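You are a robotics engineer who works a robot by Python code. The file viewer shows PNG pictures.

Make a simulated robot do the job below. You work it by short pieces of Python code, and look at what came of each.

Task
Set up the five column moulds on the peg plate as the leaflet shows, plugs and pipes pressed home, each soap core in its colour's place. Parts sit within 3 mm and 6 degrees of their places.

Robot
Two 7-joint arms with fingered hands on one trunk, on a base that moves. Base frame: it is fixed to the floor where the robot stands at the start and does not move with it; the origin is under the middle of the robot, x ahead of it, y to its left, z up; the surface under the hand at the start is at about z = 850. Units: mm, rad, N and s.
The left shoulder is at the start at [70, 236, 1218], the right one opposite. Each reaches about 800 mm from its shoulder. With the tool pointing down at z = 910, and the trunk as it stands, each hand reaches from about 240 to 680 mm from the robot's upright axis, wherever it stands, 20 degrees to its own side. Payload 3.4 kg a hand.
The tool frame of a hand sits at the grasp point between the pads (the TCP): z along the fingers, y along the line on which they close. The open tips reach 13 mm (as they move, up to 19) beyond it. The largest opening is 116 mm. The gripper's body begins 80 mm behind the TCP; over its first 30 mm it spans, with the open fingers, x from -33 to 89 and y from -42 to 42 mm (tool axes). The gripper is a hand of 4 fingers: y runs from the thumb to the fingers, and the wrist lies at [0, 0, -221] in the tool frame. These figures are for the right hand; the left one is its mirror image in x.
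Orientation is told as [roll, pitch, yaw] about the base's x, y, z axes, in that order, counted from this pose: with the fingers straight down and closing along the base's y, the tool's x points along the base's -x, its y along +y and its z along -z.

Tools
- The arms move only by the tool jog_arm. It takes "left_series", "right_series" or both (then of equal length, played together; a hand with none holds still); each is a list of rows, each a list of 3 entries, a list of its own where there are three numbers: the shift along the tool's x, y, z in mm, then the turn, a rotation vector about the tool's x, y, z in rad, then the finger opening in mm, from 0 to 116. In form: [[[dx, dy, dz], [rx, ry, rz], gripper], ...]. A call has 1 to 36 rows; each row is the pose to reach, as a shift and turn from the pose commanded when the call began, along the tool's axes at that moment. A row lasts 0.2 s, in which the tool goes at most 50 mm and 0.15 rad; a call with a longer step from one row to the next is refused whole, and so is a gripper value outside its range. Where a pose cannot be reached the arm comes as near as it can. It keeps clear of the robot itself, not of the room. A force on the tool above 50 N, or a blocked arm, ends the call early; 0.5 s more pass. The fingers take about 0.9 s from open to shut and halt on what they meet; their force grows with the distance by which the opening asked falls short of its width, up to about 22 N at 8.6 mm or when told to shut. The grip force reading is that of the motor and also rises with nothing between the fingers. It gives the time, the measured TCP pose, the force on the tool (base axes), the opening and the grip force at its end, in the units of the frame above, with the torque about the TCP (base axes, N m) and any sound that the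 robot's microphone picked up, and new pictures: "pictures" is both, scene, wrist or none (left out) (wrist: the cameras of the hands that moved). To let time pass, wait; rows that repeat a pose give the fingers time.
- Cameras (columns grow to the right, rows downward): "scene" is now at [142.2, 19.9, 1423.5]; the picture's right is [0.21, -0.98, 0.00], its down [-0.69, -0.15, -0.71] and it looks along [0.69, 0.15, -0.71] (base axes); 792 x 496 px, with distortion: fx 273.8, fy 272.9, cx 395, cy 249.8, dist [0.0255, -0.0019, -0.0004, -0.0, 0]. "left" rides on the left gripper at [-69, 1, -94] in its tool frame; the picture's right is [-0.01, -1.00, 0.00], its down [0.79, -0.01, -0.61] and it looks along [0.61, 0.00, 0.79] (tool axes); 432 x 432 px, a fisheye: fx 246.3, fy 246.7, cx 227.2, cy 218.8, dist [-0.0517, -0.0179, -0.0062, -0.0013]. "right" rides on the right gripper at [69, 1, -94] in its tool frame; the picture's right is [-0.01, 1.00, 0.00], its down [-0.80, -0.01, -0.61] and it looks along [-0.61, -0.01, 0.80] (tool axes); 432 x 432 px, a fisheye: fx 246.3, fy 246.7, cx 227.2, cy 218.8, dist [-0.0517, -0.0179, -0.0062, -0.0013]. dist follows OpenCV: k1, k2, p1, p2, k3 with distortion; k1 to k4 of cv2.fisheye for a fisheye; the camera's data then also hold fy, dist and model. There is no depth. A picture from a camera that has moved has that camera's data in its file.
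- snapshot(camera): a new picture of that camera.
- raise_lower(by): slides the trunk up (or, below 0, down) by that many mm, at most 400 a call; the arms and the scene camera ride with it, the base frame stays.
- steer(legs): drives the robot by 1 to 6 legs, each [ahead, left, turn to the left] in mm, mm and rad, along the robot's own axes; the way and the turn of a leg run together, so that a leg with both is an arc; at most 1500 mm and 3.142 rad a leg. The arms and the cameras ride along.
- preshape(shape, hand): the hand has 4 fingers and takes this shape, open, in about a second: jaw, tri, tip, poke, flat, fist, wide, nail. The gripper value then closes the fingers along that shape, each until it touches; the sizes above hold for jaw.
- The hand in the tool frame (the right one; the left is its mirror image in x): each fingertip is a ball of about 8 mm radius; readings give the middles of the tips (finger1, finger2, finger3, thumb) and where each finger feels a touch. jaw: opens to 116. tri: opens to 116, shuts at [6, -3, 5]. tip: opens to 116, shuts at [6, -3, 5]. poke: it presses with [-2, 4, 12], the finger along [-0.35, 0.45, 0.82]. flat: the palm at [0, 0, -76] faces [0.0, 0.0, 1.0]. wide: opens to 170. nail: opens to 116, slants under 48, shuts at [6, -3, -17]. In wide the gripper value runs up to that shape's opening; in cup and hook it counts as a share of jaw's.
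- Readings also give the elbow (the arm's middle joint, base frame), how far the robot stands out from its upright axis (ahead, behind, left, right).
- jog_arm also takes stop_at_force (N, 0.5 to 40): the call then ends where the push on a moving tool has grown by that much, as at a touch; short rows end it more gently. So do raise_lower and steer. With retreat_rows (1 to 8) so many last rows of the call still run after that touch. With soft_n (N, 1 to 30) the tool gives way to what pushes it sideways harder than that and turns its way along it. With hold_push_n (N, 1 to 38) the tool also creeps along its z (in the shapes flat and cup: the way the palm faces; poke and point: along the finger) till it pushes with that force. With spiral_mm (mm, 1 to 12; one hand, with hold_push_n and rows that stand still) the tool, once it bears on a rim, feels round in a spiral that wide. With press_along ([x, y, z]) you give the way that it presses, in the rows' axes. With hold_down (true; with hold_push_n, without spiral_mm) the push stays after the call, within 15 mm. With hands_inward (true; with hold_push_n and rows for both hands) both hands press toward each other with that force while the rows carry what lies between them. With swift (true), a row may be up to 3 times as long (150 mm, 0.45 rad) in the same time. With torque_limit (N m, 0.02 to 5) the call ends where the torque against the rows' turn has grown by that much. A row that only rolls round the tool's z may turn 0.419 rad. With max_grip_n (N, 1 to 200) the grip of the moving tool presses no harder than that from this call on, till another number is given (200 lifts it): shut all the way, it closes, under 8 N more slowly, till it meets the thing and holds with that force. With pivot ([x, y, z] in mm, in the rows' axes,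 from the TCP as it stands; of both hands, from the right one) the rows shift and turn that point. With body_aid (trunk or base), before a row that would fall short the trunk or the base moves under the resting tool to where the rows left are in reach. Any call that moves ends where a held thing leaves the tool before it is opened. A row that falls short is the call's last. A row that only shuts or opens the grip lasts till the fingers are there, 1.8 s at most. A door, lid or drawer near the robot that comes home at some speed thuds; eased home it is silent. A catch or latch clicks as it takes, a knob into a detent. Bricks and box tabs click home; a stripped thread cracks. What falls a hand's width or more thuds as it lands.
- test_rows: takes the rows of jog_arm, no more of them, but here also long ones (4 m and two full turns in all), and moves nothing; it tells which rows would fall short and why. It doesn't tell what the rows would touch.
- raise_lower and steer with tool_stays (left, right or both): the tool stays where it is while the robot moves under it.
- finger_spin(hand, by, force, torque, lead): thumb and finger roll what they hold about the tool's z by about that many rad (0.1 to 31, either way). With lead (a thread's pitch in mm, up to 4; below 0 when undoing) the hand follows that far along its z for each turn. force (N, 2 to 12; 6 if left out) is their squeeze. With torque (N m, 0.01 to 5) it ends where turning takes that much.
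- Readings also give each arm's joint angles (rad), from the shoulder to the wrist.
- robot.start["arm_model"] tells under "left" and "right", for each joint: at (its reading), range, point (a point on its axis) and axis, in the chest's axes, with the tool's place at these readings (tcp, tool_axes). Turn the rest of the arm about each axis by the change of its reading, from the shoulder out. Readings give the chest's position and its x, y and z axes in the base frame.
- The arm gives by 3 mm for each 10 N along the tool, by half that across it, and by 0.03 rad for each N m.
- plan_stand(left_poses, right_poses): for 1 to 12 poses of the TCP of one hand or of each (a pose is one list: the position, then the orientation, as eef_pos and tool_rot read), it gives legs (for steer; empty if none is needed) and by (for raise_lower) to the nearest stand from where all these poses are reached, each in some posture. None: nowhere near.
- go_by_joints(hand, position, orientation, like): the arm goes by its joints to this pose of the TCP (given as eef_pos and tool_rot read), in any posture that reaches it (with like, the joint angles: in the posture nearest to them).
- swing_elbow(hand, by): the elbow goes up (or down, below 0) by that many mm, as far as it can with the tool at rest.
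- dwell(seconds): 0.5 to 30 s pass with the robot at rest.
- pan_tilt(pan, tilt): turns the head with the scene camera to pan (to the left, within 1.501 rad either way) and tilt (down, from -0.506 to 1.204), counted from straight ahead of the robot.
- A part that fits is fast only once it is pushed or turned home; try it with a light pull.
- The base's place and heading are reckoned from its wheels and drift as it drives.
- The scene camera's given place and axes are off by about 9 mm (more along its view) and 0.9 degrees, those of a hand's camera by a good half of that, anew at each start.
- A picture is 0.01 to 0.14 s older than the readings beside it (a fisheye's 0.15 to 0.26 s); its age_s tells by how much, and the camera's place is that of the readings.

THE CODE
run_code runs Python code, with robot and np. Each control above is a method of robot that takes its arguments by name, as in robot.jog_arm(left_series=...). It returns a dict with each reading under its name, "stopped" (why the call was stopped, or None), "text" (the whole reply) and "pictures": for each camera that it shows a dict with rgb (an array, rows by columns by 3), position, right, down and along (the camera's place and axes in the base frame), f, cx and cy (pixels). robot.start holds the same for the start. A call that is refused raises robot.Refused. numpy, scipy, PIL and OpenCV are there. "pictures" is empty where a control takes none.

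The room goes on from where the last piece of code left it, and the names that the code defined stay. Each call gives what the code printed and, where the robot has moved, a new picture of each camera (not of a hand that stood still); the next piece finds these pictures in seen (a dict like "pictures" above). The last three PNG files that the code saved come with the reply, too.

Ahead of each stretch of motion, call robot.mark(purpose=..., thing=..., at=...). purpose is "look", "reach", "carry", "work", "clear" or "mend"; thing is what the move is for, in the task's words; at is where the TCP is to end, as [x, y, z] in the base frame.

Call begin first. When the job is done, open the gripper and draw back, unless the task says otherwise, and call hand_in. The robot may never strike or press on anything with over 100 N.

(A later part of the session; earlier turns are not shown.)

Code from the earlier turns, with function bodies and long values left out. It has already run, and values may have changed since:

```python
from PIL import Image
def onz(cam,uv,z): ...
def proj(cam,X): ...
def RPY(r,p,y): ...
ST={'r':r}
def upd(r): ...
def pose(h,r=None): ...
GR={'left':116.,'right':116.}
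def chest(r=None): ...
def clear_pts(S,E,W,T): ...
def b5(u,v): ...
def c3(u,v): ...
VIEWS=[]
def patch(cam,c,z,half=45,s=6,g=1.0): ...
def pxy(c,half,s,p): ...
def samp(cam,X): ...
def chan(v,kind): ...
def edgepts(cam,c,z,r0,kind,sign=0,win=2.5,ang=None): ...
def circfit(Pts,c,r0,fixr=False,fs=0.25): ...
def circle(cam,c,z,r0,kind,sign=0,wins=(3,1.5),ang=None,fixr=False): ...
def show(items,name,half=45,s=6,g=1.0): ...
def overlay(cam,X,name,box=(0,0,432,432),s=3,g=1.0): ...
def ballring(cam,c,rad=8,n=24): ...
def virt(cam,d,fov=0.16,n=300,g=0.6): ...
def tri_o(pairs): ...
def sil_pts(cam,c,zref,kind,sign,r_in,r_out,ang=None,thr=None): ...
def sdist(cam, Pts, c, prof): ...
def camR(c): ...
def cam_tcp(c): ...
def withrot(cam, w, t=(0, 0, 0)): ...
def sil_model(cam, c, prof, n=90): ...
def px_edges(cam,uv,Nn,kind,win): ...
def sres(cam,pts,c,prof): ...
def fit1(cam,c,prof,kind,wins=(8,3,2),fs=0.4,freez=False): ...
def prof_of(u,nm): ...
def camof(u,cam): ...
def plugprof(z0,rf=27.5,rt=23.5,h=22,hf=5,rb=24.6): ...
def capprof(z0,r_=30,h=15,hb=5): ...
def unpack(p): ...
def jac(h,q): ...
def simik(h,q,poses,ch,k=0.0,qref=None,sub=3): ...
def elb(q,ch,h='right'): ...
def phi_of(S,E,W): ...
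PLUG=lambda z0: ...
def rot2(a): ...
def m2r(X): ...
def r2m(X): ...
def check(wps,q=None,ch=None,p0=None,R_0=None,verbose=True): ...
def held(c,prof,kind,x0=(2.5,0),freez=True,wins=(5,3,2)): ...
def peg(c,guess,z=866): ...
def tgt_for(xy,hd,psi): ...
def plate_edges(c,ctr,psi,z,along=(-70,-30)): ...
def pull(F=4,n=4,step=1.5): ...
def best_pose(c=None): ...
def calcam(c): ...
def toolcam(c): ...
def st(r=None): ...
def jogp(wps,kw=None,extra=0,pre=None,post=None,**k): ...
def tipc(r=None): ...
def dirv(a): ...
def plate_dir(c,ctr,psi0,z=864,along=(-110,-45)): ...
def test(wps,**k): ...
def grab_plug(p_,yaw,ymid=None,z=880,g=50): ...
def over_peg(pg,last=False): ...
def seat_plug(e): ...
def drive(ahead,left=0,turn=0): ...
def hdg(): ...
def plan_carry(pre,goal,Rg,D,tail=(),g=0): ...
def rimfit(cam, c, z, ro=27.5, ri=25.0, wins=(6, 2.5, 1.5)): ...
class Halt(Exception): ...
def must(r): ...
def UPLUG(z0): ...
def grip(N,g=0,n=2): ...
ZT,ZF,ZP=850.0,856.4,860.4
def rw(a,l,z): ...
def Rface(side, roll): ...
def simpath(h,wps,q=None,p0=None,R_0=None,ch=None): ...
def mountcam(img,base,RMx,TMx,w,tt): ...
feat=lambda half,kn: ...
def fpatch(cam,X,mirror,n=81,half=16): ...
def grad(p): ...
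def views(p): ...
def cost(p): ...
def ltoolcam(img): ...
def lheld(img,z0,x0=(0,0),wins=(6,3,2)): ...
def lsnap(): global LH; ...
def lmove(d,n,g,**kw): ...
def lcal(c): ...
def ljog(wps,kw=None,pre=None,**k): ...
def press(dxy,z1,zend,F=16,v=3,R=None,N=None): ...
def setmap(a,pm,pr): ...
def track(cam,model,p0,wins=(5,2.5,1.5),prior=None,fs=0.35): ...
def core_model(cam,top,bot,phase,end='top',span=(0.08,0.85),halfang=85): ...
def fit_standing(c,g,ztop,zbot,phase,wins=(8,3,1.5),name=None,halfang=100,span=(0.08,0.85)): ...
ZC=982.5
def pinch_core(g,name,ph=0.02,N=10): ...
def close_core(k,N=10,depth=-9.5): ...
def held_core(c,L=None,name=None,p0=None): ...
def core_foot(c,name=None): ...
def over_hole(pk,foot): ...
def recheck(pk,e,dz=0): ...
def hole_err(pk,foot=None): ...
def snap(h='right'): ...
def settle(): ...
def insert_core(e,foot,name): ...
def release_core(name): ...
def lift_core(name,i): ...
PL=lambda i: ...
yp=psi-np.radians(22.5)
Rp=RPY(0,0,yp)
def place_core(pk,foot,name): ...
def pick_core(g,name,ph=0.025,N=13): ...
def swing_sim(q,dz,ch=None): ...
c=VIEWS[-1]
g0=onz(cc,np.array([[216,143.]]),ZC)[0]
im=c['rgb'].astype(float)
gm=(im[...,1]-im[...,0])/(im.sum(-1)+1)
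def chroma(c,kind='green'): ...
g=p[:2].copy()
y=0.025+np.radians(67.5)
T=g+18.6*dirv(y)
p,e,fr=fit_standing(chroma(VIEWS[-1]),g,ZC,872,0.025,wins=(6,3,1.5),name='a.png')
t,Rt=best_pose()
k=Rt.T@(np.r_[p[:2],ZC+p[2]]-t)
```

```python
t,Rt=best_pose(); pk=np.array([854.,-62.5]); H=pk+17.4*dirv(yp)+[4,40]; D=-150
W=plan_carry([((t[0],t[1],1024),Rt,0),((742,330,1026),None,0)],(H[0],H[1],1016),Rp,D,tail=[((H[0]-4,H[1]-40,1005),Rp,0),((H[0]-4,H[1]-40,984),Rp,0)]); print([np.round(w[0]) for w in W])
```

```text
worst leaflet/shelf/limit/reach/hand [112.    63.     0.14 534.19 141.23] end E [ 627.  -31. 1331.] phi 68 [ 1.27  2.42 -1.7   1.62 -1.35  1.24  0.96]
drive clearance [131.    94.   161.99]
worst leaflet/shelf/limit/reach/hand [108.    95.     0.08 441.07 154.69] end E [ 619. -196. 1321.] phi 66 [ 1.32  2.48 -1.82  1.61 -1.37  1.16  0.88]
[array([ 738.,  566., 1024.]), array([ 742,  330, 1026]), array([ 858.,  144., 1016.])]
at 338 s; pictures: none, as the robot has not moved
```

```python
robot.mark(purpose="carry", thing='second green soap core', at=[float(H[0]-4),float(H[1]-40),984])
must(jogp([((t[0],t[1],1018),Rt,0)],v=13)); print(ST['r']['right_finger_force'],ST['r'].get('right_touch'))
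must(jogp([((739,520,1025),None,0)]+W[1:],v=27,blend=25)); must(drive(D)); settle(); st()
f=core_foot(chroma(VIEWS[-1]),'a.png'); print(f, core_foot(VIEWS[-1],'b.png')); x=fit1(calcam(VIEWS[-1]),pk,PLUG(ZP),'blue',wins=(8,4,2)); print(x[0],len(x[1]),x[2])
```

```text
13.0 [[20.1, 13.3, 3.6], None, None, [18.6, -8.2, 3.9]]
tcp [ 860.07  -11.56 1018.12] rpy [0.003, -0.002, 1.35] F [0.3, 0.4, -0.3] w 9.4 ff 12.9 stop None heard None
  q [1.281, 2.438, -1.7, 1.627, -1.358, 1.248, 0.958] E [627.1, -184.5, 1330.4] chest z 1279.2 base [191.2, -84.0, 1.6] {}
tcp [ 859.76  -10.08 1017.47] rpy [0.003, -0.0, 1.35] F [0.4, 0.3, -0.8] w 9.4 ff 12.5 stop None heard None
  q [1.281, 2.436, -1.7, 1.627, -1.358, 1.248, 0.958] E [627.1, -184.5, 1330.4] chest z 1279.6 base [191.2, -83.9, 1.6] {'right_mean force': [0.18, -0.21, -0.65]}
(array([ 18.55,   2.4 , 115.9 ]), array([19.19,  1.51, -7.1 ]), 0.13, 1.0) (array([ 19.58,   2.3 , 112.31]), array([ 21.01,   1.35, -10.69]), 0.1, 1.0)
[853.83 -62.15  -0.  ] 90 0.08125362826633911
at 346 s; pictures: scene, right, left, a.png, b.png
```

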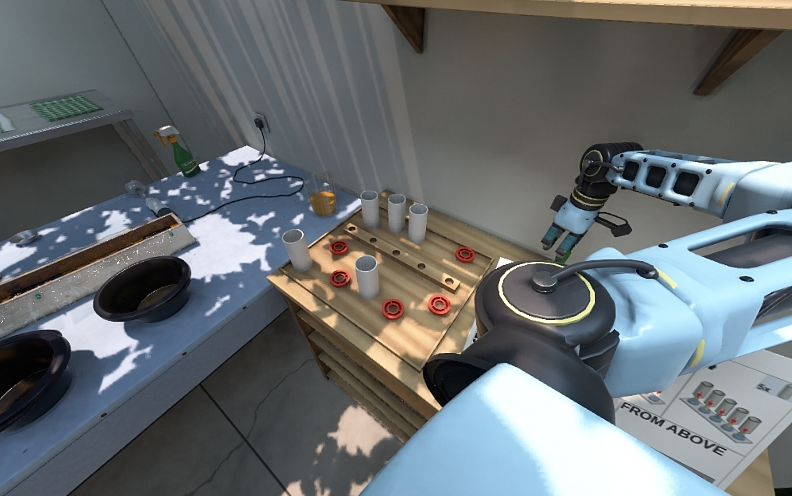

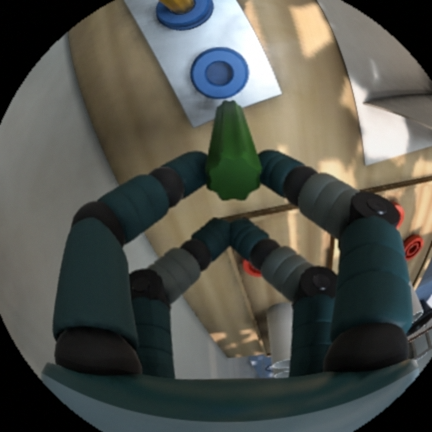

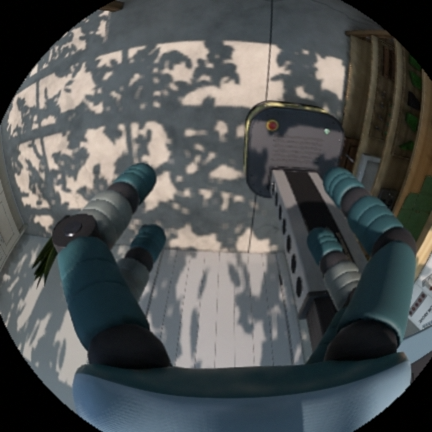

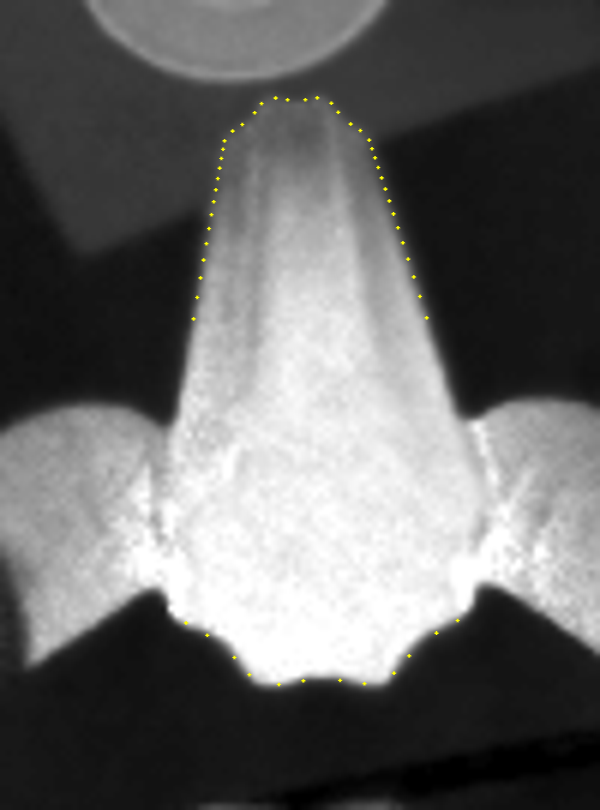

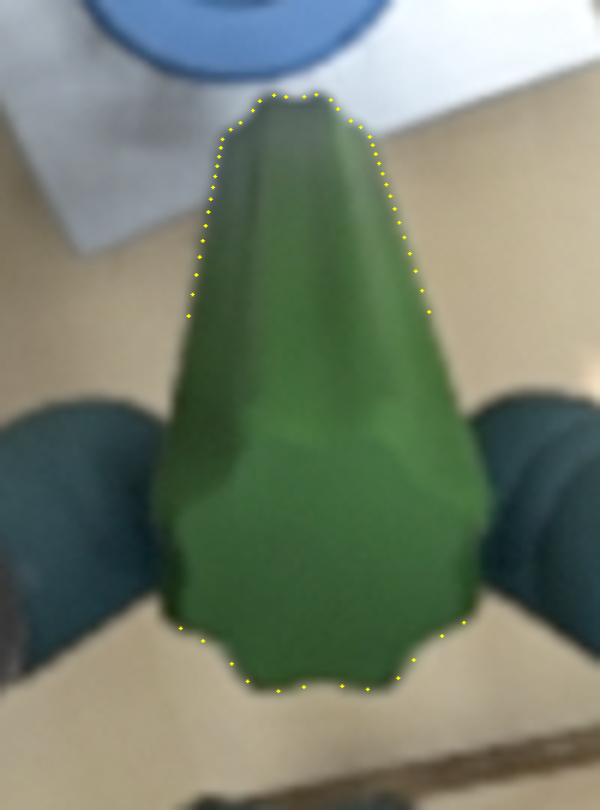

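```python
foot=np.array([19.4,2.3,112.6]); P0=x[0][:2].copy()
ft=place_core(P0,foot,'second green soap core'); print(ft)
```

```text
tcp [ 862.46  -43.61 1003.17] rpy [0.002, -0.0, 1.349] F [-0.4, -0.5, -0.2] w 9.4 ff 13.3 stop None heard None
  q [1.299, 2.484, -1.77, 1.604, -1.354, 1.204, 0.876] E [614.9, -195.7, 1325.5] chest z 1279.6 base [191.2, -83.9, 1.6] {'right_mean force': [-0.37, 0.08, -0.22]}
foot at [855.72 -61.95 890.57] plug [855.24 -61.54   0.  ] 69 0.09 err [-0.47  0.4 ] age 0.201
tcp [860.06 -42.37 984.7 ] rpy [0.003, 0.002, 1.351] F [1.6, -0.4, 1.6] w 9.5 ff 12.6 stop stopped in row 9 (right hand): the force on the tool changed by as muc heard None
  q [1.337, 2.466, -1.824, 1.597, -1.386, 1.171, 0.888] E [622.2, -194.1, 1321.1] chest z 1281.5 base [191.2, -83.9, 1.6] {}
foot z 872.1543135085958
[853.23 -61.   872.15]
at 351 s; pictures: scene, right, a.png
```

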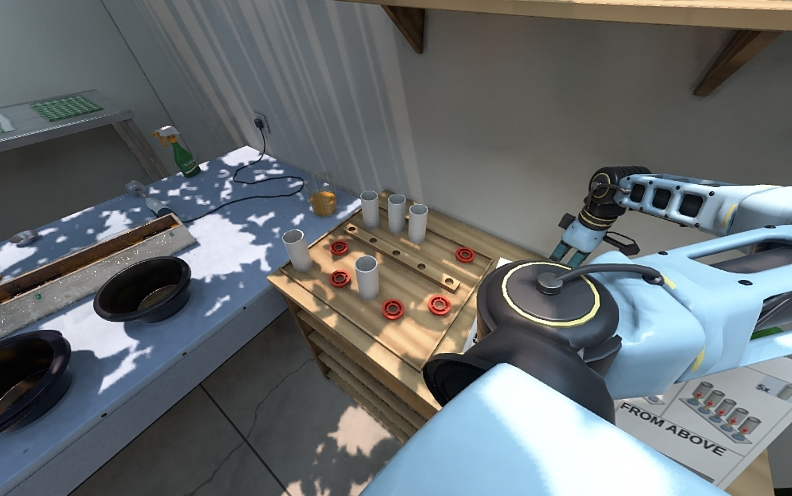

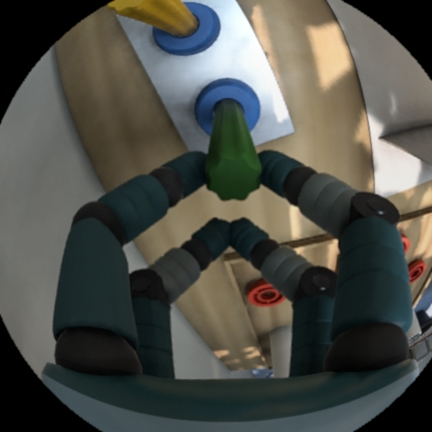

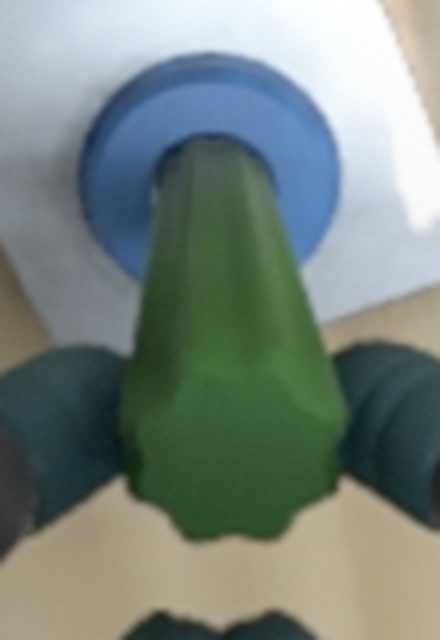

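```python
sc=robot.snapshot(camera='scene')['pictures']['scene']
print(sc.keys())
cs=dict(sc); 
for nm,uv in dict(A=(366,264),B=(418,209),C=(397,199),D=(369,196),E=(292,236)).items():
    q=onz(cs,np.array([uv],float),976.4)[0]; print(nm,q,rimfit(cs,q[:2],976.4))
t,Rt=best_pose(); Ry=RPY(0,0,1.6); A=np.array([570.,348])
W=[((t[0],t[1],1030),Rt,100),((790,170,1035),None,90),((A[0]+25,A[1]-15,1022),Ry,85),((A[0],A[1],1012),Ry,85)]
q=check(W,verbose=False)
q=check([((A[0],A[1],943),Ry,85)],q=q,p0=np.r_[A,1012],R_0=Ry,verbose=False)
q=check([((A[0],A[1],1000),Ry,0),((770,200,1060),None,0),((845,20,1090),RPY(0,0,1.6),0),((855,-62,1090),None,0),((855,-62,950),None,0)],q=q,p0=np.r_[A,943],R_0=Ry,verbose=True)
```

```text
dict_keys(['position', 'right', 'down', 'along', 'f', 'cx', 'cy', 'fy', 'dist', 'model', 'age_s', 'rgb'])
A [571.51 347.51 976.4 ] (array([573.08, 351.17,  26.76]), 0.44, 0.57)
B [833.34 368.86 976.4 ] (array([832.49, 368.04,  27.34]), 0.5, 0.49)
C [836.24 450.49 976.4 ] (array([835.82, 452.17,  27.36]), 0.41, 0.57)
D [795.19 531.65 976.4 ] (array([797.59, 535.47,  27.15]), 0.54, 0.48)
E [526.59 574.53 976.4 ] (array([526.99, 574.1 ,  26.55]), 0.57, 0.43)
worst leaflet/shelf/limit/reach/hand [ 71.    61.     0.07 441.18  77.91] end E [ 688.   68. 1260.] phi 90 [ 1.17  1.4  -1.28  1.87 -1.67  1.49  2.03]
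worst leaflet/shelf/limit/reach/hand [ 55.   113.     0.54 403.31 165.29] end E [ 684.   77. 1244.] phi 86 [ 1.07  1.35 -1.36  1.8  -1.75  1.32  2.03]
[ 582.  339. 1002.] E [ 691.   57. 1262.] phi 88 [74, 107] 155 [ 1.15  1.44 -1.3   1.88 -1.67  1.45  2.01]
[ 643.  294. 1022.] E [ 700.   -2. 1289.] phi 84 [98, 80] 106 [ 1.15  1.68 -1.3   1.93 -1.58  1.42  1.83]
[ 704.  249. 1040.] E [ 695.  -52. 1310.] phi 80 [115, 64] 91 [ 1.16  1.88 -1.31  1.91 -1.5   1.4   1.61]
[ 765.  201. 1059.] E [ 685.  -90. 1324.] phi 78 [125, 60] 124 [ 1.18  2.03 -1.34  1.82 -1.44  1.41  1.37]
[ 798.  132. 1071.] E [ 662. -137. 1337.] phi 76 [127, 68] 111 [ 1.21  2.23 -1.39  1.82 -1.39  1.41  1.17]
[ 829.   59. 1083.] E [ 637. -174. 1342.] phi 76 [145, 62] 120 [ 1.24  2.39 -1.44  1.77 -1.36  1.43  0.95]
[ 849.  -16. 1090.] E [ 611. -203. 1343.] phi 76 [153, 34] 125 [ 1.28  2.53 -1.5   1.7  -1.35  1.45  0.73]
[ 855.  -62. 1057.] E [ 598. -218. 1330.] phi 75 [139, 57] 135 [ 1.34  2.59 -1.62  1.66 -1.39  1.38  0.61]
[855. -62. 978.] E [ 610. -212. 1301.] phi 72 [92, 127] 168 [ 1.44  2.53 -1.84  1.61 -1.47  1.22  0.62]
[855. -62. 950.] E [ 615. -208. 1290.] phi 71 [76, 135] 179 [ 1.48  2.5  -1.92  1.58 -1.5   1.16  0.62]
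worst leaflet/shelf/limit/reach/hand [ 58.    30.    -0.03 446.8   89.58] end E [ 615. -208. 1290.] phi 71 [ 1.48  2.5  -1.92  1.58 -1.5   1.16  0.62]
at 351 s; pictures: none, as the robot has not moved
```

```python
t,Rt=best_pose(); robot.mark(purpose="clear", thing='second green soap core', at=[float(t[0]),float(t[1]),1030])
r=upd(robot.preshape(shape='jaw',hand='right')); GR['right']=116; snap(); st(); print(r['right_fingertips'])
A=np.array([573.,350]); ZPT=976.4
W=[((t[0],t[1],1030),Rt,110),((790,170,1035),None,95),((A[0]+25,A[1]-15,1020),Ry,85),((A[0],A[1],1008),Ry,85)]
robot.mark(purpose="reach", thing='first pipe', at=[float(A[0]),float(A[1]),934])
must(jogp(W,v=35,blend=20)); settle(); st()
cc=calcam(VIEWS[-1]); x=rimfit(cc,A,ZPT); print(x)
overlay(cc,circle(x[0][:2],26.4,ZPT) if False else np.array([[x[0][0]+26.4*np.cos(a),x[0][1]+26.4*np.sin(a),ZPT] for a in np.arange(0,6.28,0.2)]),'a.png',(150,90,310,260),5,0.8)
```

```text
tcp [859.81 -42.34 984.66] rpy [0.003, 0.001, 1.351] F [-0.5, 0.5, 0.4] w 114.4 ff 0.1 stop None heard None
  q [1.337, 2.466, -1.826, 1.597, -1.384, 1.171, 0.888] E [622.2, -194.1, 1321.1] chest z 1281.5 base [191.2, -83.9, 1.6] {}
[[18.8, 60.5, 6.1], [-17.7, 64.8, 6.0], [-18.7, -61.1, 5.7], [18.3, -64.1, 5.2]]
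tcp [ 571.49  349.06 1006.92] rpy [-0.006, 0.006, 1.601] F [-0.6, 0.6, -0.6] w 84.7 ff 0.1 stop None heard None
  q [1.105, 1.407, -1.223, 1.878, -1.679, 1.492, 2.03] E [688.1, 68.0, 1254.2] chest z 1282.4 base [191.2, -83.9, 1.6] {'right_mean force': [0.13, 0.23, -0.15]}
(array([576.22, 351.38,  26.  ]), 0.5, 0.51)
at 356 s; pictures: scene, right, a.png
```

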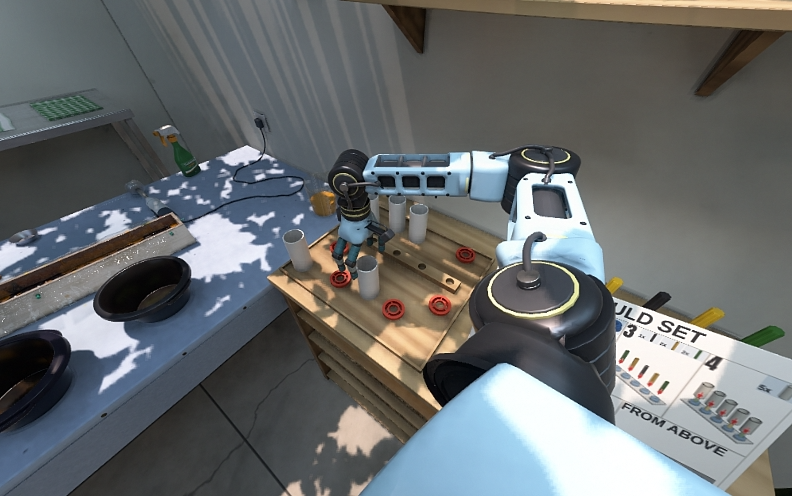

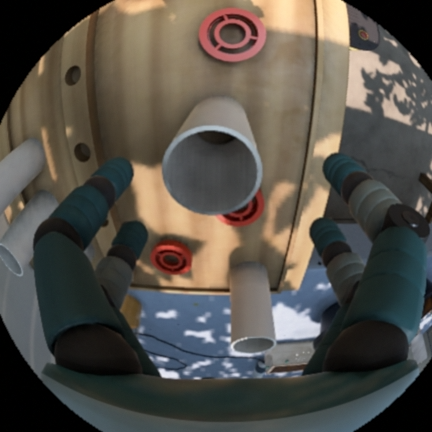

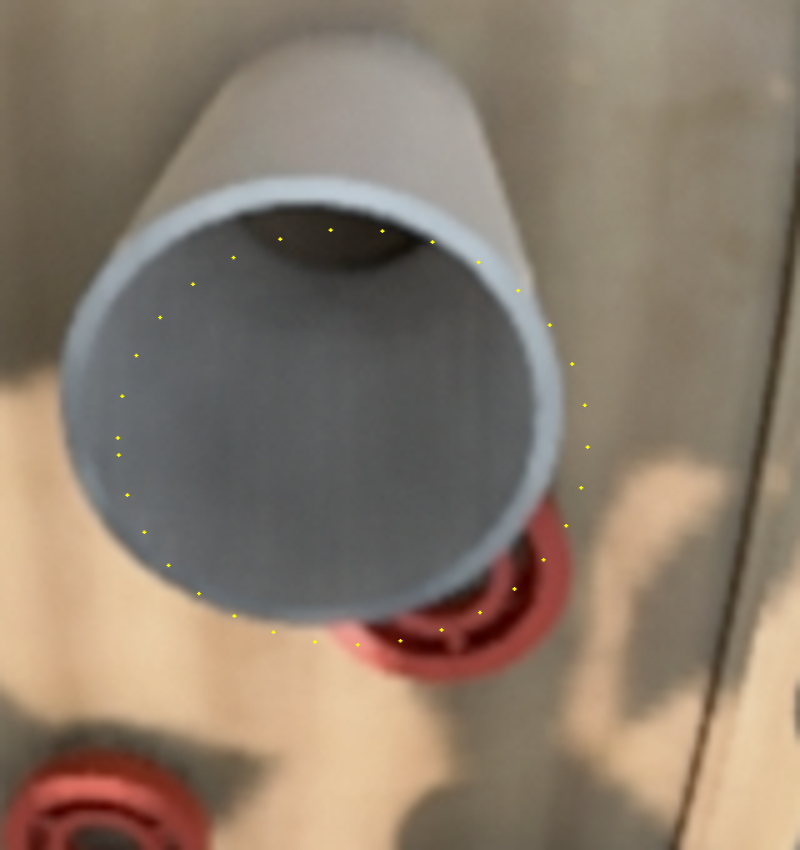

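```python
RO,RI,PLn=27.5,25.1,120.
def ring(c,r,a,ax=np.array([0,0,1.])):
    e1=np.cross([0,1.,0],ax); e1/=np.linalg.norm(e1); e2=np.cross(ax,e1)
    a=np.asarray(a)[:,None]
    return np.asarray(c)+r*(np.cos(a)*e1+np.sin(a)*e2), -np.sin(a)*e1+np.cos(a)*e2
def pipe_model(cam,top,bot,parts=('ri','ro','side'),span=(0.25,0.9),ro=None,ri=None,a0=None,botang=65):
    ro=ro or RO; ri=ri or RI
    top=np.array(top,float); bot=np.array(bot,float); ax=(top-bot)/np.linalg.norm(top-bot); o=cam['position']
    d=o-top; d=d-ax*(d@ax); dist=np.linalg.norm(d); an=np.arctan2(d[1],d[0]); a0=an if a0 is None else a0
    X=[];T=[]
    def add(q): X.append(q[0]); T.append(q[1])
    if 'ri' in parts: add(ring(top,ri,a0+np.radians(np.arange(-80,81,8)),ax))
    if 'rn' in parts: add(ring(top,ro,a0+np.radians(np.arange(-48,49,8)),ax))
    if 'ro' in parts: add(ring(top,ro,a0+np.radians(np.arange(90,271,8)),ax))
    if 'rofar' in parts: add(ring(top,ro,a0+np.radians(np.arange(150,211,6)),ax))
    if 'bot' in parts: add(ring(bot,ro,a0+np.radians(np.linspace(-botang,botang,21)),ax))
    if 'side' in parts:
        al=np.arccos(min(ro/dist,1))
        for sg in (1,-1):
            for s in np.linspace(*span,12):
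                q=ring(top+(bot-top)*s,ro,[an+sg*al],ax); add((q[0],ax[None]))
    return np.vstack(X),np.vstack(T)
def rim_coarse(cc,g,z,rng=16,step=1.):
    a=np.radians(np.arange(0,360,8)); gx=np.arange(-rng,rng+.1,step); G=np.stack(np.meshgrid(gx,gx,indexing='ij'),-1).reshape(-1,2)+np.array(g[:2])
    def L(r):
        X=np.stack([G[:,0,None]+r*np.cos(a),G[:,1,None]+r*np.sin(a),np.full((len(G),len(a)),z)],-1); return chan(samp(cc,X),'lum')
    s=np.clip(L(26.3)-L(23.5),-5,12).mean(1)+0.5*np.clip(np.abs(L(26.3)-L(29.3)),0,10).mean(1)
    return G[s.argmax()],s.max()
def fit_pipe(c,g,z=ZPT,name=None,coarse=True,parts=('ri','rn','ro'),box=None):
    cc=calcam(c)
    if coarse: g,_=rim_coarse(cc,g,z)
    d=cc['position'][:2]-g[:2]; a0=np.arctan2(d[1],d[0])
    m=lambda p:pipe_model(cc,(p[0],p[1],z+p[2]),(p[0],p[1],z+p[2]-PLn),parts,a0=a0)
    p,e,fr=track(cc,m,[g[0],g[1],0],(2.2,1.5,1.2),prior=lambda q:np.r_[q[2]*0.5])
    if name:
        X=pipe_model(cc,(p[0],p[1],z+p[2]),(p[0],p[1],z+p[2]-PLn),tuple(parts)+('side','bot'),a0=a0)[0]
        uv=proj(cc,X); b=np.clip(np.r_[uv.min(0)-10,uv.max(0)+10].astype(int),0,431); overlay(cc,X,name,tuple(b),5,0.8)
    return p,e,fr
p,e,fr=fit_pipe(VIEWS[-1],A,name='a.png'); print(p,e,fr)
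def m2(p): return pipe_model(cc,(p[0],p[1],ZPT),(p[0],p[1],ZF),('ri','rn','ro'),ro=p[2],ri=p[3],a0=-1.55)
print(track(cc,m2,[p[0],p[1],RO,RI],(1.5,1.2)))
```

```text
[581.14 347.22   0.36] 0.21 0.82
(array([580.95, 347.2 ,  27.92,  24.91]), 0.19, 0.91)
at 356 s; pictures: a.png
```

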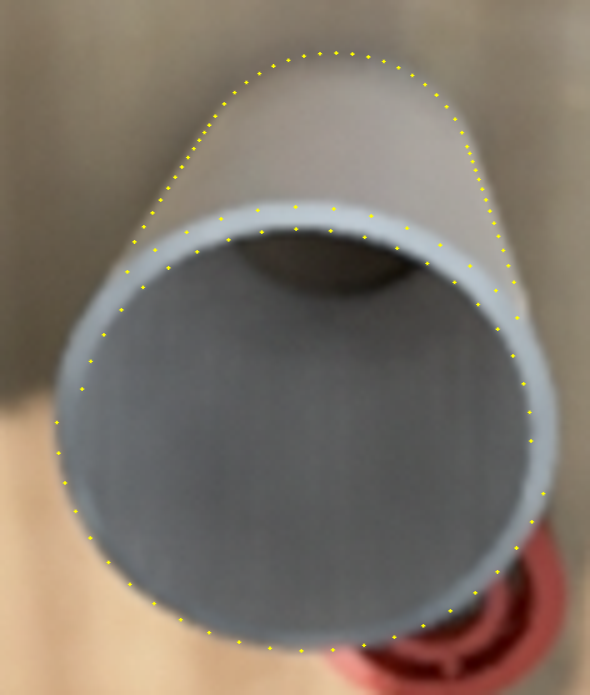

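```python
RO,RI=27.9,24.9; GD=42
g=p[:2].copy()
def pipe_in_tool(c,g,name=None):
    p,e,fr=fit_pipe(c,np.array(g),name=name,coarse=False,parts=('ri','rn','rofar')); t,Rt=best_pose(c)
    return Rt.T@(np.r_[p[:2],ZPT+p[2]]-t),e,fr
must(jogp([((g[0],g[1],990),Ry,80),((g[0],g[1],ZPT-GD),None,72)],v=22,blend=6)); settle(); st()
print(fit_pipe(VIEWS[-1],g,name='b.png',parts=('ri','rn','rofar')))
print(pipe_in_tool(VIEWS[-1],g,'a.png'))
```

```text
tcp [580.56 348.41 933.35] rpy [-0.001, -0.001, 1.601] F [0.3, 0.6, 0.5] w 73.2 ff 0.1 stop None heard None
  q [0.977, 1.367, -1.292, 1.791, -1.758, 1.3, 2.0] E [682.0, 73.6, 1242.2] chest z 1282.4 base [191.2, -83.9, 1.6] {'right_mean force': [0.07, 0.11, 0.28]}
(array([581.7 , 347.34,   0.51]), 0.2, 0.67)
(array([  1.09,  -1.16, -43.56]), 0.14, 0.71)
at 359 s; pictures: scene, right, b.png, a.png
```

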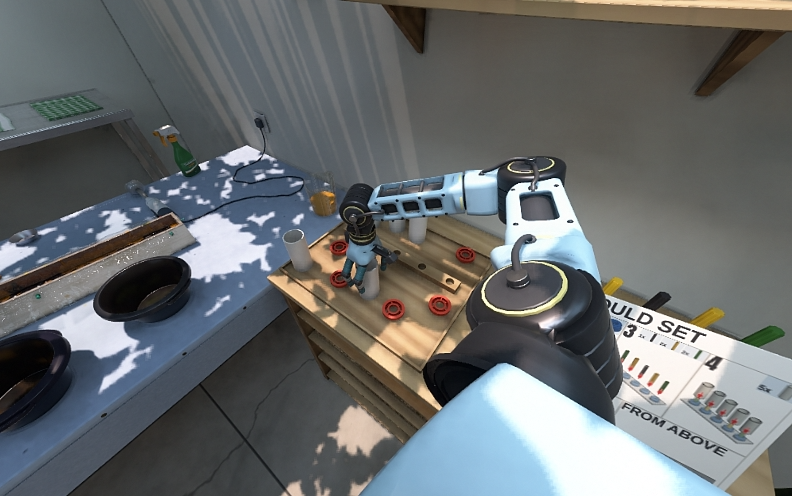

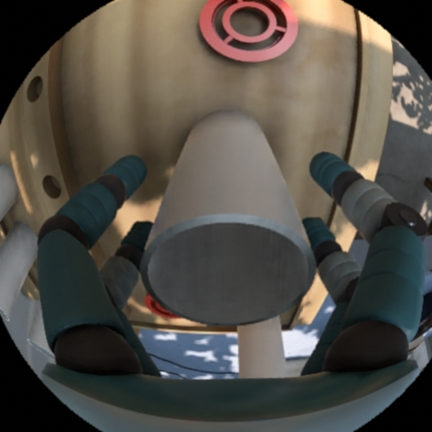

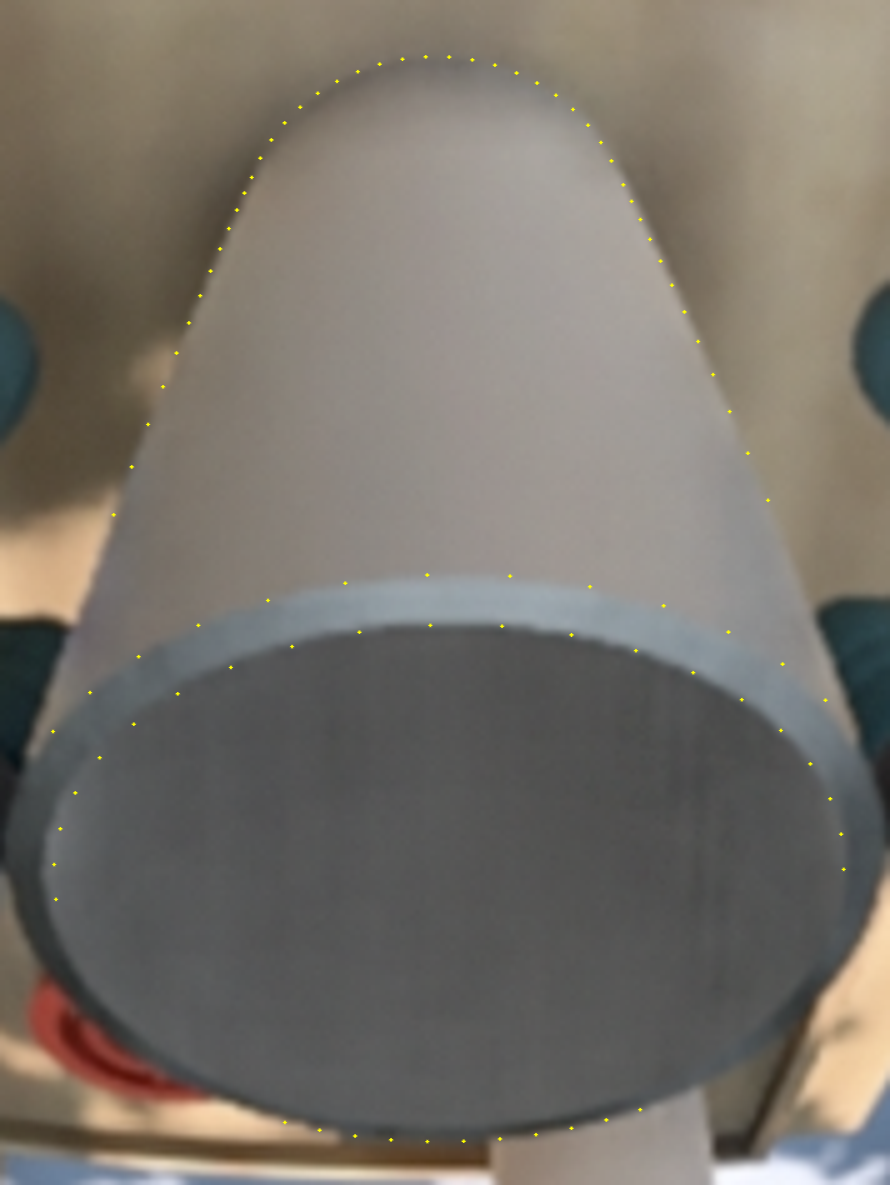

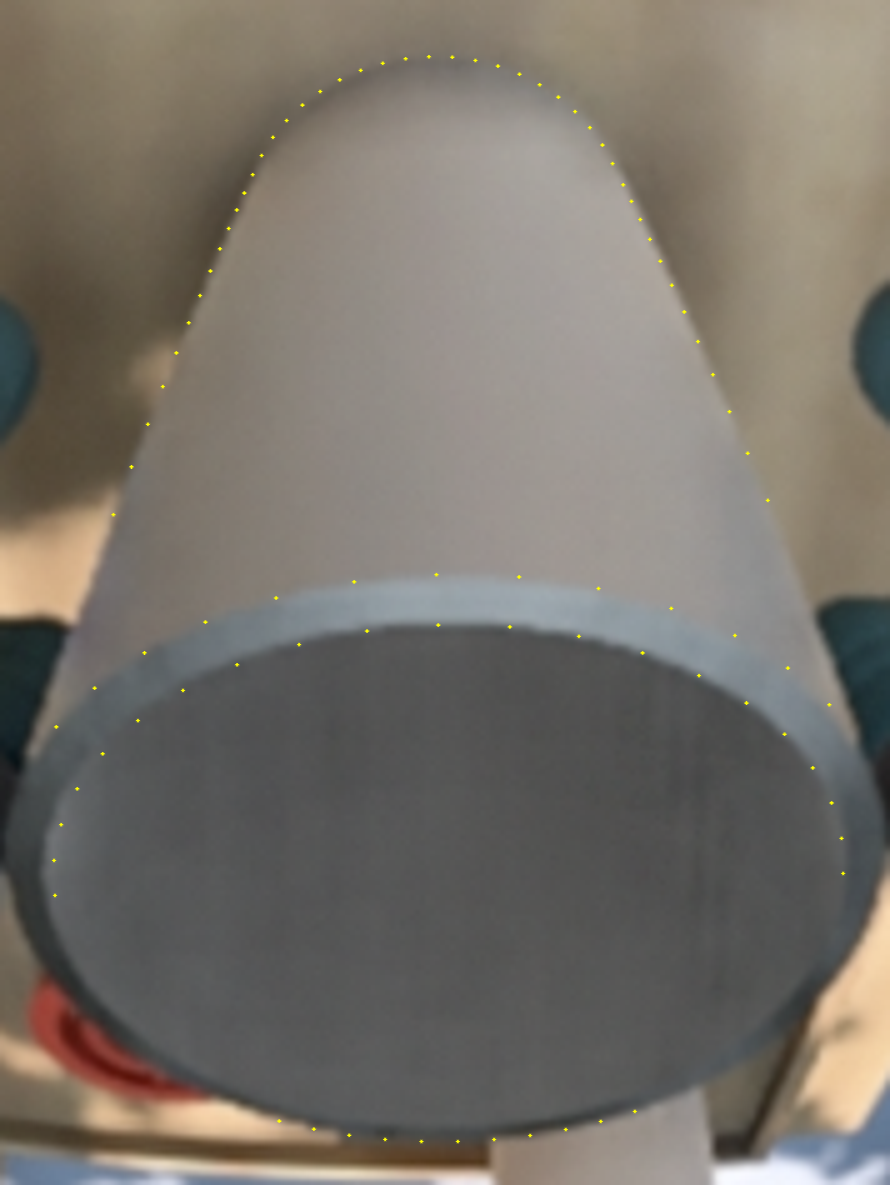

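```python
def close_on(d,N,n=4):
    d=[float(v) for v in d]
    r=must(upd(robot.jog_arm(right_series=[[d,[0,0,0],GR['right']]]+[[d,[0,0,0],0.]]*n,max_grip_n=N))); GR['right']=0; snap(); st(); print(r['right_fingertips'],r.get('right_touch')); return r
def held_pipe(c,name=None,parts=('ri','rn','rofar','side','bot'),p0=None,span=(0.55,0.95)):
    cc=toolcam(c)
    m=lambda p:pipe_model(cc,(p[0],p[1],p[2]),(p[3],p[4],p[2]-PLn),parts,span=span,a0=np.pi)
    p0=np.array([0,0,GD+1,0,0.]) if p0 is None else np.array(p0,float)
    p,e,fr=track(cc,m,p0,(6,3,1.5),prior=lambda q:np.r_[(q[2]-p0[2])*0.1])
    if name: overlay(cc,m(p)[0],name,(130,85,330,335),4,0.75)
    return np.array([-p[3],p[4],PLn-p[2]]),np.array([-p[0],p[1],-p[2]]),e,fr
r=close_on([0.8,-1.8,0],14)
print(held_pipe(VIEWS[-1],'a.png'))
t,Rt=best_pose()
W=[((t[0],t[1],985),Rt,0),((770,200,1050),None,0),((840,40,1084),None,0),((852,-20,1084),None,0),((855,-62,1084),None,0),((855,-62,945),None,0)]
test(W)
```

```text
tcp [581.76 347.84 933.13] rpy [-0.0, -0.001, 1.601] F [-0.8, -0.7, 0.2] w 39.0 ff 13.9 stop None heard None
  q [0.976, 1.37, -1.292, 1.791, -1.756, 1.299, 1.995] E [686.4, 72.5, 1241.8] chest z 1282.4 base [191.2, -83.9, 1.6] {'right_mean force': [-0.26, -0.04, 0.08]}
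[[19.3, 27.6, 5.6], [-18.8, 28.1, 3.5], [-19.5, -25.6, 5.1], [19.1, -26.1, 3.7]] [[16.8, 24.0, 5.1], [-15.9, 23.1, 4.2], [-16.5, -21.7, 4.1], [15.7, -22.2, 4.3]]
(array([ 0.92,  0.61, 76.42]), array([  0.45,   0.12, -43.58]), 0.2, 0.82)
20 every row is in reach
at 361 s; pictures: scene, right, a.png
```

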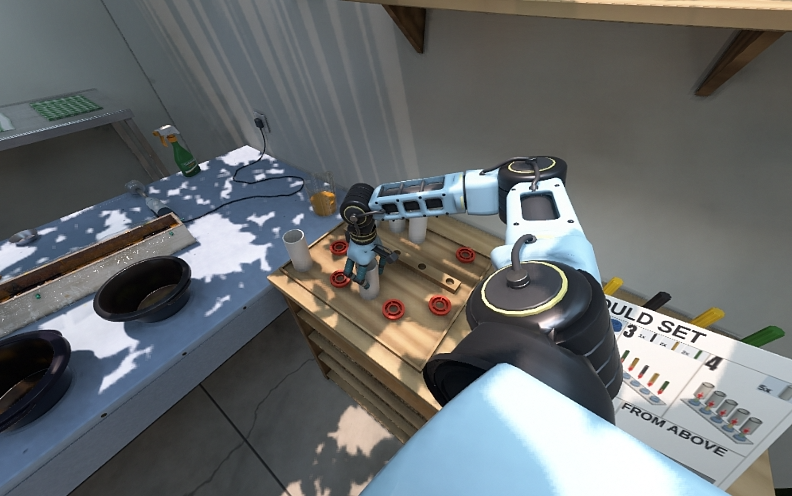

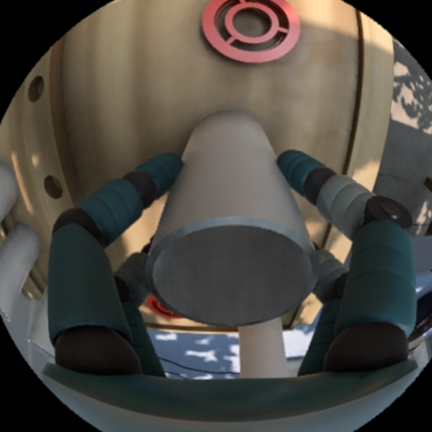

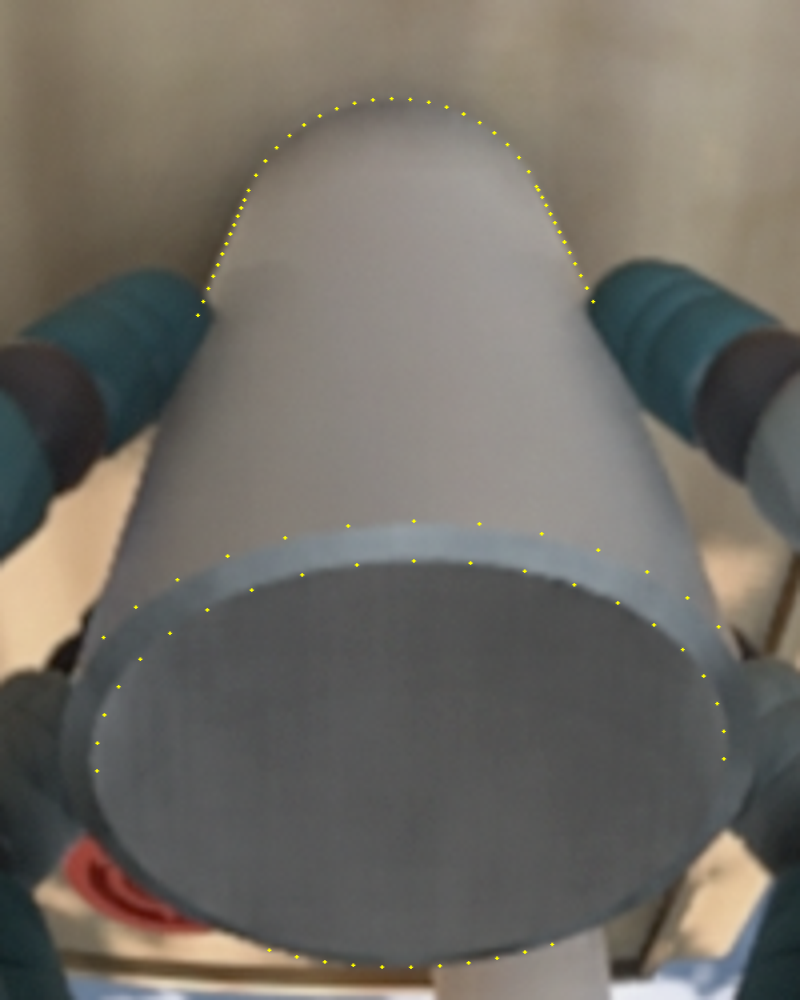

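```python
P0=np.array([854.6,-61.8])
robot.mark(purpose="carry", thing='first pipe', at=[float(P0[0]),float(P0[1]),943])
W=[((t[0],t[1],985),Rt,0),((770,200,1050),None,0),((840,40,1084),None,0),((P0[0],P0[1]+1,1084),None,0)]
must(jogp(W,v=28,blend=20)); settle(); st()
hp=held_pipe(VIEWS[-1],'a.png'); print(hp)
x=fit1(calcam(VIEWS[-1]),P0,PLUG(ZP),'blue',wins=(6,3,2)); print(x[0],len(x[1]),x[2])
```

```text
tcp [ 857.53  -63.01 1082.79] rpy [0.002, -0.008, 1.603] F [-0.4, 0.6, -0.9] w 39.0 ff 14.6 stop None heard None
  q [1.95, 2.559, -1.422, 1.632, -1.878, 1.932, 0.559] E [603.2, -199.3, 1206.0] chest z 1279.8 base [191.2, -83.9, 1.6] {'right_mean force': [0.12, 0.43, -0.63]}
(array([ 0.34,  0.27, 78.22]), array([ -0.72,   0.12, -41.78]), 0.2, 0.79)
[854.57 -61.49   0.  ] 52 0.12274238356798588
at 367 s; pictures: scene, right, a.png
```

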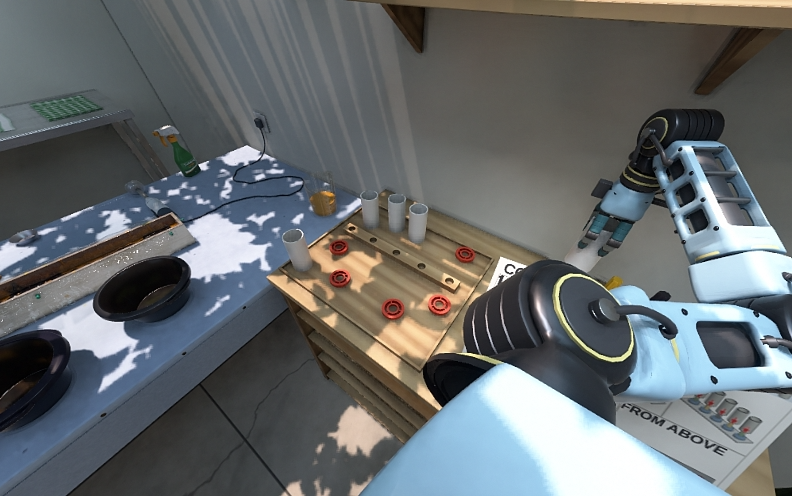

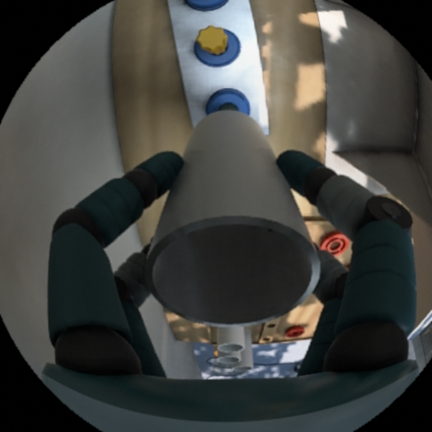

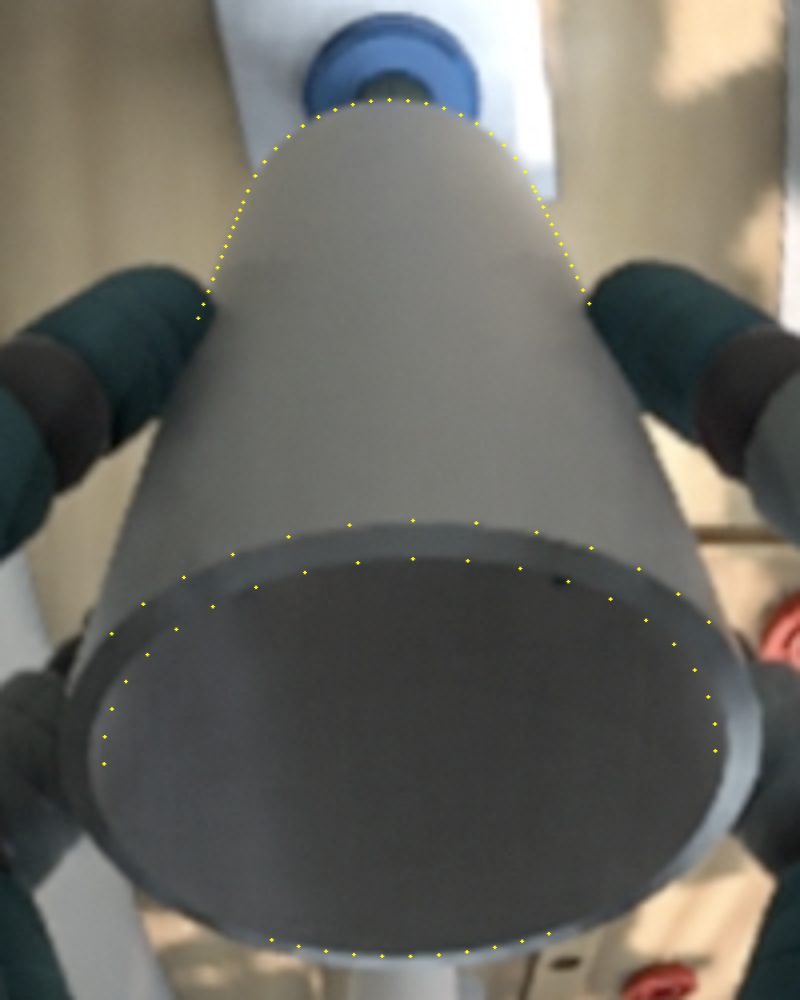

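```python
q=np.array(ST['r']['right_joint angles']); S,E,Wr,T_=elb(q,chest()); print(S,E,Wr,clear_pts(*[r2m(v) for v in (S,E,Wr,T_)]),phi_of(S,E,Wr))
t,Rt=best_pose(); check([((P0[0],P0[1],943),Ry,0)])
```

```text
[ 425.91   -9.31 1279.65] [ 605.01 -203.83 1204.03] [ 858.87  -67.91 1304.23] [33, 33] 117.25802814485706
[ 856.  -63. 1021.] E [ 593. -205. 1182.] phi 115 [26, 89] 151 [ 2.02  2.62 -1.59  1.65 -1.95  1.8   0.55]
[855. -62. 950.] E [ 583. -201. 1161.] phi 113 [-7, 152] 179 [ 2.09  2.66 -1.76  1.59 -2.03  1.65  0.53]
[855. -62. 943.] E [ 583. -200. 1158.] phi 113 [-10, 158] 182 [ 2.1   2.66 -1.77  1.58 -2.04  1.63  0.52]
worst leaflet/shelf/limit/reach/hand [-10.    42.    -0.09 447.03 129.59] end E [ 583. -200. 1158.] phi 113 [ 2.1   2.66 -1.77  1.58 -2.04  1.63  0.52]
at 367 s; pictures: none, as the robot has not moved
```

```python
c_,C_=chest()
def scan(tcp,R,dy,q0=q):
    ch=(c_+np.r_[dy*hdg(),0],C_); qq=np.array(q0)
    t0,_=pose('right')
    for s in np.linspace(0,1,10): qq=simik('right',qq,[(t0+(np.array(tcp)-t0)*s,R,0)],(c_+np.r_[s*dy*hdg(),0],C_))[-1]
    out=[]
    for k in range(9):
        S,E,Wr,T_=elb(qq,ch); out.append((round(phi_of(S,E,Wr)),round(E[2]),round(qq[1],2),clear_pts(*[r2m(v) for v in (S,E,Wr,T_)])))
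        qq=swing_sim(qq,18,ch)
    print(dy,np.round(tcp),out)
for dy in (0,-40,-60,-80): scan((855,-62,1083),Ry,dy)
for dy in (0,-40,-60): scan((855,-62,1020),Ry,dy)
```

```text
0 [ 855  -62 1083] [(117, 1204, np.float64(2.56), [33, 35]), (110, 1224, np.float64(2.57), [51, 35]), (105, 1242, np.float64(2.58), [67, 35]), (99, 1262, np.float64(2.59), [85, 35]), (93, 1281, np.float64(2.6), [102, 34]), (87, 1301, np.float64(2.6), [121, 34]), (81, 1321, np.float64(2.6), [139, 34]), (75, 1340, np.float64(2.61), [150, 34]), (69, 1359, np.float64(2.61), [150, 34])]
-40 [ 855  -62 1083] [(117, 1203, np.float64(2.49), [25, 35]), (111, 1223, np.float64(2.49), [43, 35]), (105, 1241, np.float64(2.5), [59, 35]), (99, 1260, np.float64(2.51), [77, 35]), (93, 1280, np.float64(2.51), [95, 34]), (88, 1299, np.float64(2.52), [113, 34]), (82, 1319, np.float64(2.53), [132, 34]), (76, 1338, np.float64(2.53), [150, 34]), (70, 1357, np.float64(2.53), [150, 34])]
-60 [ 855  -62 1083] [(117, 1203, np.float64(2.45), [21, 35]), (110, 1223, np.float64(2.45), [39, 35]), (105, 1241, np.float64(2.46), [56, 35]), (99, 1260, np.float64(2.46), [73, 35]), (94, 1279, np.float64(2.47), [91, 34]), (88, 1298, np.float64(2.48), [110, 34]), (82, 1317, np.float64(2.48), [128, 34]), (76, 1336, np.float64(2.49), [146, 34]), (71, 1355, np.float64(2.49), [150, 34])]
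-80 [ 855  -62 1083] [(117, 1204, np.float64(2.4), [18, 35]), (110, 1223, np.float64(2.41), [36, 35]), (104, 1244, np.float64(2.41), [55, 35]), (99, 1262, np.float64(2.42), [72, 34]), (93, 1281, np.float64(2.42), [90, 34]), (87, 1300, np.float64(2.43), [109, 34]), (82, 1319, np.float64(2.43), [127, 34]), (76, 1337, np.float64(2.44), [145, 34]), (71, 1355, np.float64(2.45), [150, 34])]
0 [ 855  -62 1020] [(115, 1182, np.float64(2.62), [26, 90]), (109, 1200, np.float64(2.62), [39, 90]), (103, 1219, np.float64(2.61), [53, 90]), (97, 1239, np.float64(2.61), [67, 90]), (91, 1258, np.float64(2.6), [80, 90]), (85, 1278, np.float64(2.59), [93, 90]), (79, 1297, np.float64(2.58), [106, 90]), (74, 1316, np.float64(2.57), [117, 90]), (68, 1335, np.float64(2.56), [127, 90])]
-40 [ 855  -62 1020] [(115, 1182, np.float64(2.55), [20, 90]), (108, 1202, np.float64(2.54), [33, 90]), (102, 1221, np.float64(2.53), [47, 90]), (96, 1240, np.float64(2.53), [62, 90]), (91, 1260, np.float64(2.52), [78, 90]), (85, 1280, np.float64(2.51), [94, 90]), (79, 1299, np.float64(2.5), [108, 90]), (73, 1318, np.float64(2.49), [119, 90]), (67, 1338, np.float64(2.48), [131, 90])]
-60 [ 855  -62 1020] [(114, 1182, np.float64(2.51), [15, 90]), (108, 1203, np.float64(2.5), [28, 90]), (102, 1221, np.float64(2.49), [42, 90]), (97, 1240, np.float64(2.48), [58, 90]), (91, 1260, np.float64(2.47), [74, 90]), (85, 1279, np.float64(2.46), [91, 90]), (79, 1298, np.float64(2.46), [108, 90]), (74, 1316, np.float64(2.45), [120, 90]), (67, 1337, np.float64(2.44), [131, 90])]
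at 367 s; pictures: none, as the robot has not moved
```

```python
robot.mark(purpose="carry", thing='first pipe', at=[float(P0[0]),float(P0[1]),943])
r=must(upd(robot.steer(legs=[[-45,0,0]],tool_stays='right'))); snap(); st()
dz=1340-r['right_elbow'][2]
r=must(upd(robot.swing_elbow(hand='right',by=float(dz)))); settle(); st()
hp=held_pipe(VIEWS[-1],'a.png'); print(hp)
x=fit1(calcam(VIEWS[-1]),P0,PLUG(ZP),'blue',wins=(6,3,2)); print(x[0],len(x[1]),x[2]); check([((P0[0],P0[1],943),Ry,0)])
```

```text
tcp [ 857.51  -61.92 1082.8 ] rpy [0.002, -0.008, 1.604] F [-0.4, 0.4, -0.6] w 39.1 ff 13.3 stop None heard None
  q [1.958, 2.478, -1.471, 1.655, -1.855, 1.92, 0.675] E [621.4, -228.9, 1209.5] chest z 1279.7 base [187.3, -127.1, 1.597] {}
tcp [ 857.51  -61.93 1082.8 ] rpy [0.002, -0.008, 1.604] F [-0.4, -0.2, -1.1] w 39.1 ff 14.1 stop None heard None
  q [1.295, 2.519, -1.522, 1.655, -1.351, 1.436, 0.691] E [612.7, -241.6, 1337.1] chest z 1280.6 base [187.3, -127.2, 1.597] {'right_mean force': [0.2, -0.58, -0.76]}
(array([ 0.27,  0.25, 78.24]), array([ -1.  ,  -0.02, -41.76]), 0.16, 0.74)
[854.09 -61.61  -0.  ] 53 0.0784134903684305
[ 856.  -62. 1021.] E [ 622. -243. 1319.] phi 73 [121, 89] 151 [ 1.35  2.48 -1.69  1.66 -1.42  1.3   0.72]
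[855. -62. 950.] E [ 635. -232. 1296.] phi 69 [83, 117] 179 [ 1.43  2.41 -1.91  1.61 -1.48  1.14  0.73]
[855. -62. 943.] E [ 636. -231. 1293.] phi 69 [79, 117] 182 [ 1.44  2.4  -1.93  1.6  -1.48  1.12  0.73]
worst leaflet/shelf/limit/reach/hand [ 79.    41.     0.05 443.64 129.92] end E [ 636. -231. 1293.] phi 69 [ 1.44  2.4  -1.93  1.6  -1.48  1.12  0.73]
at 372 s; pictures: scene, left, a.png
```

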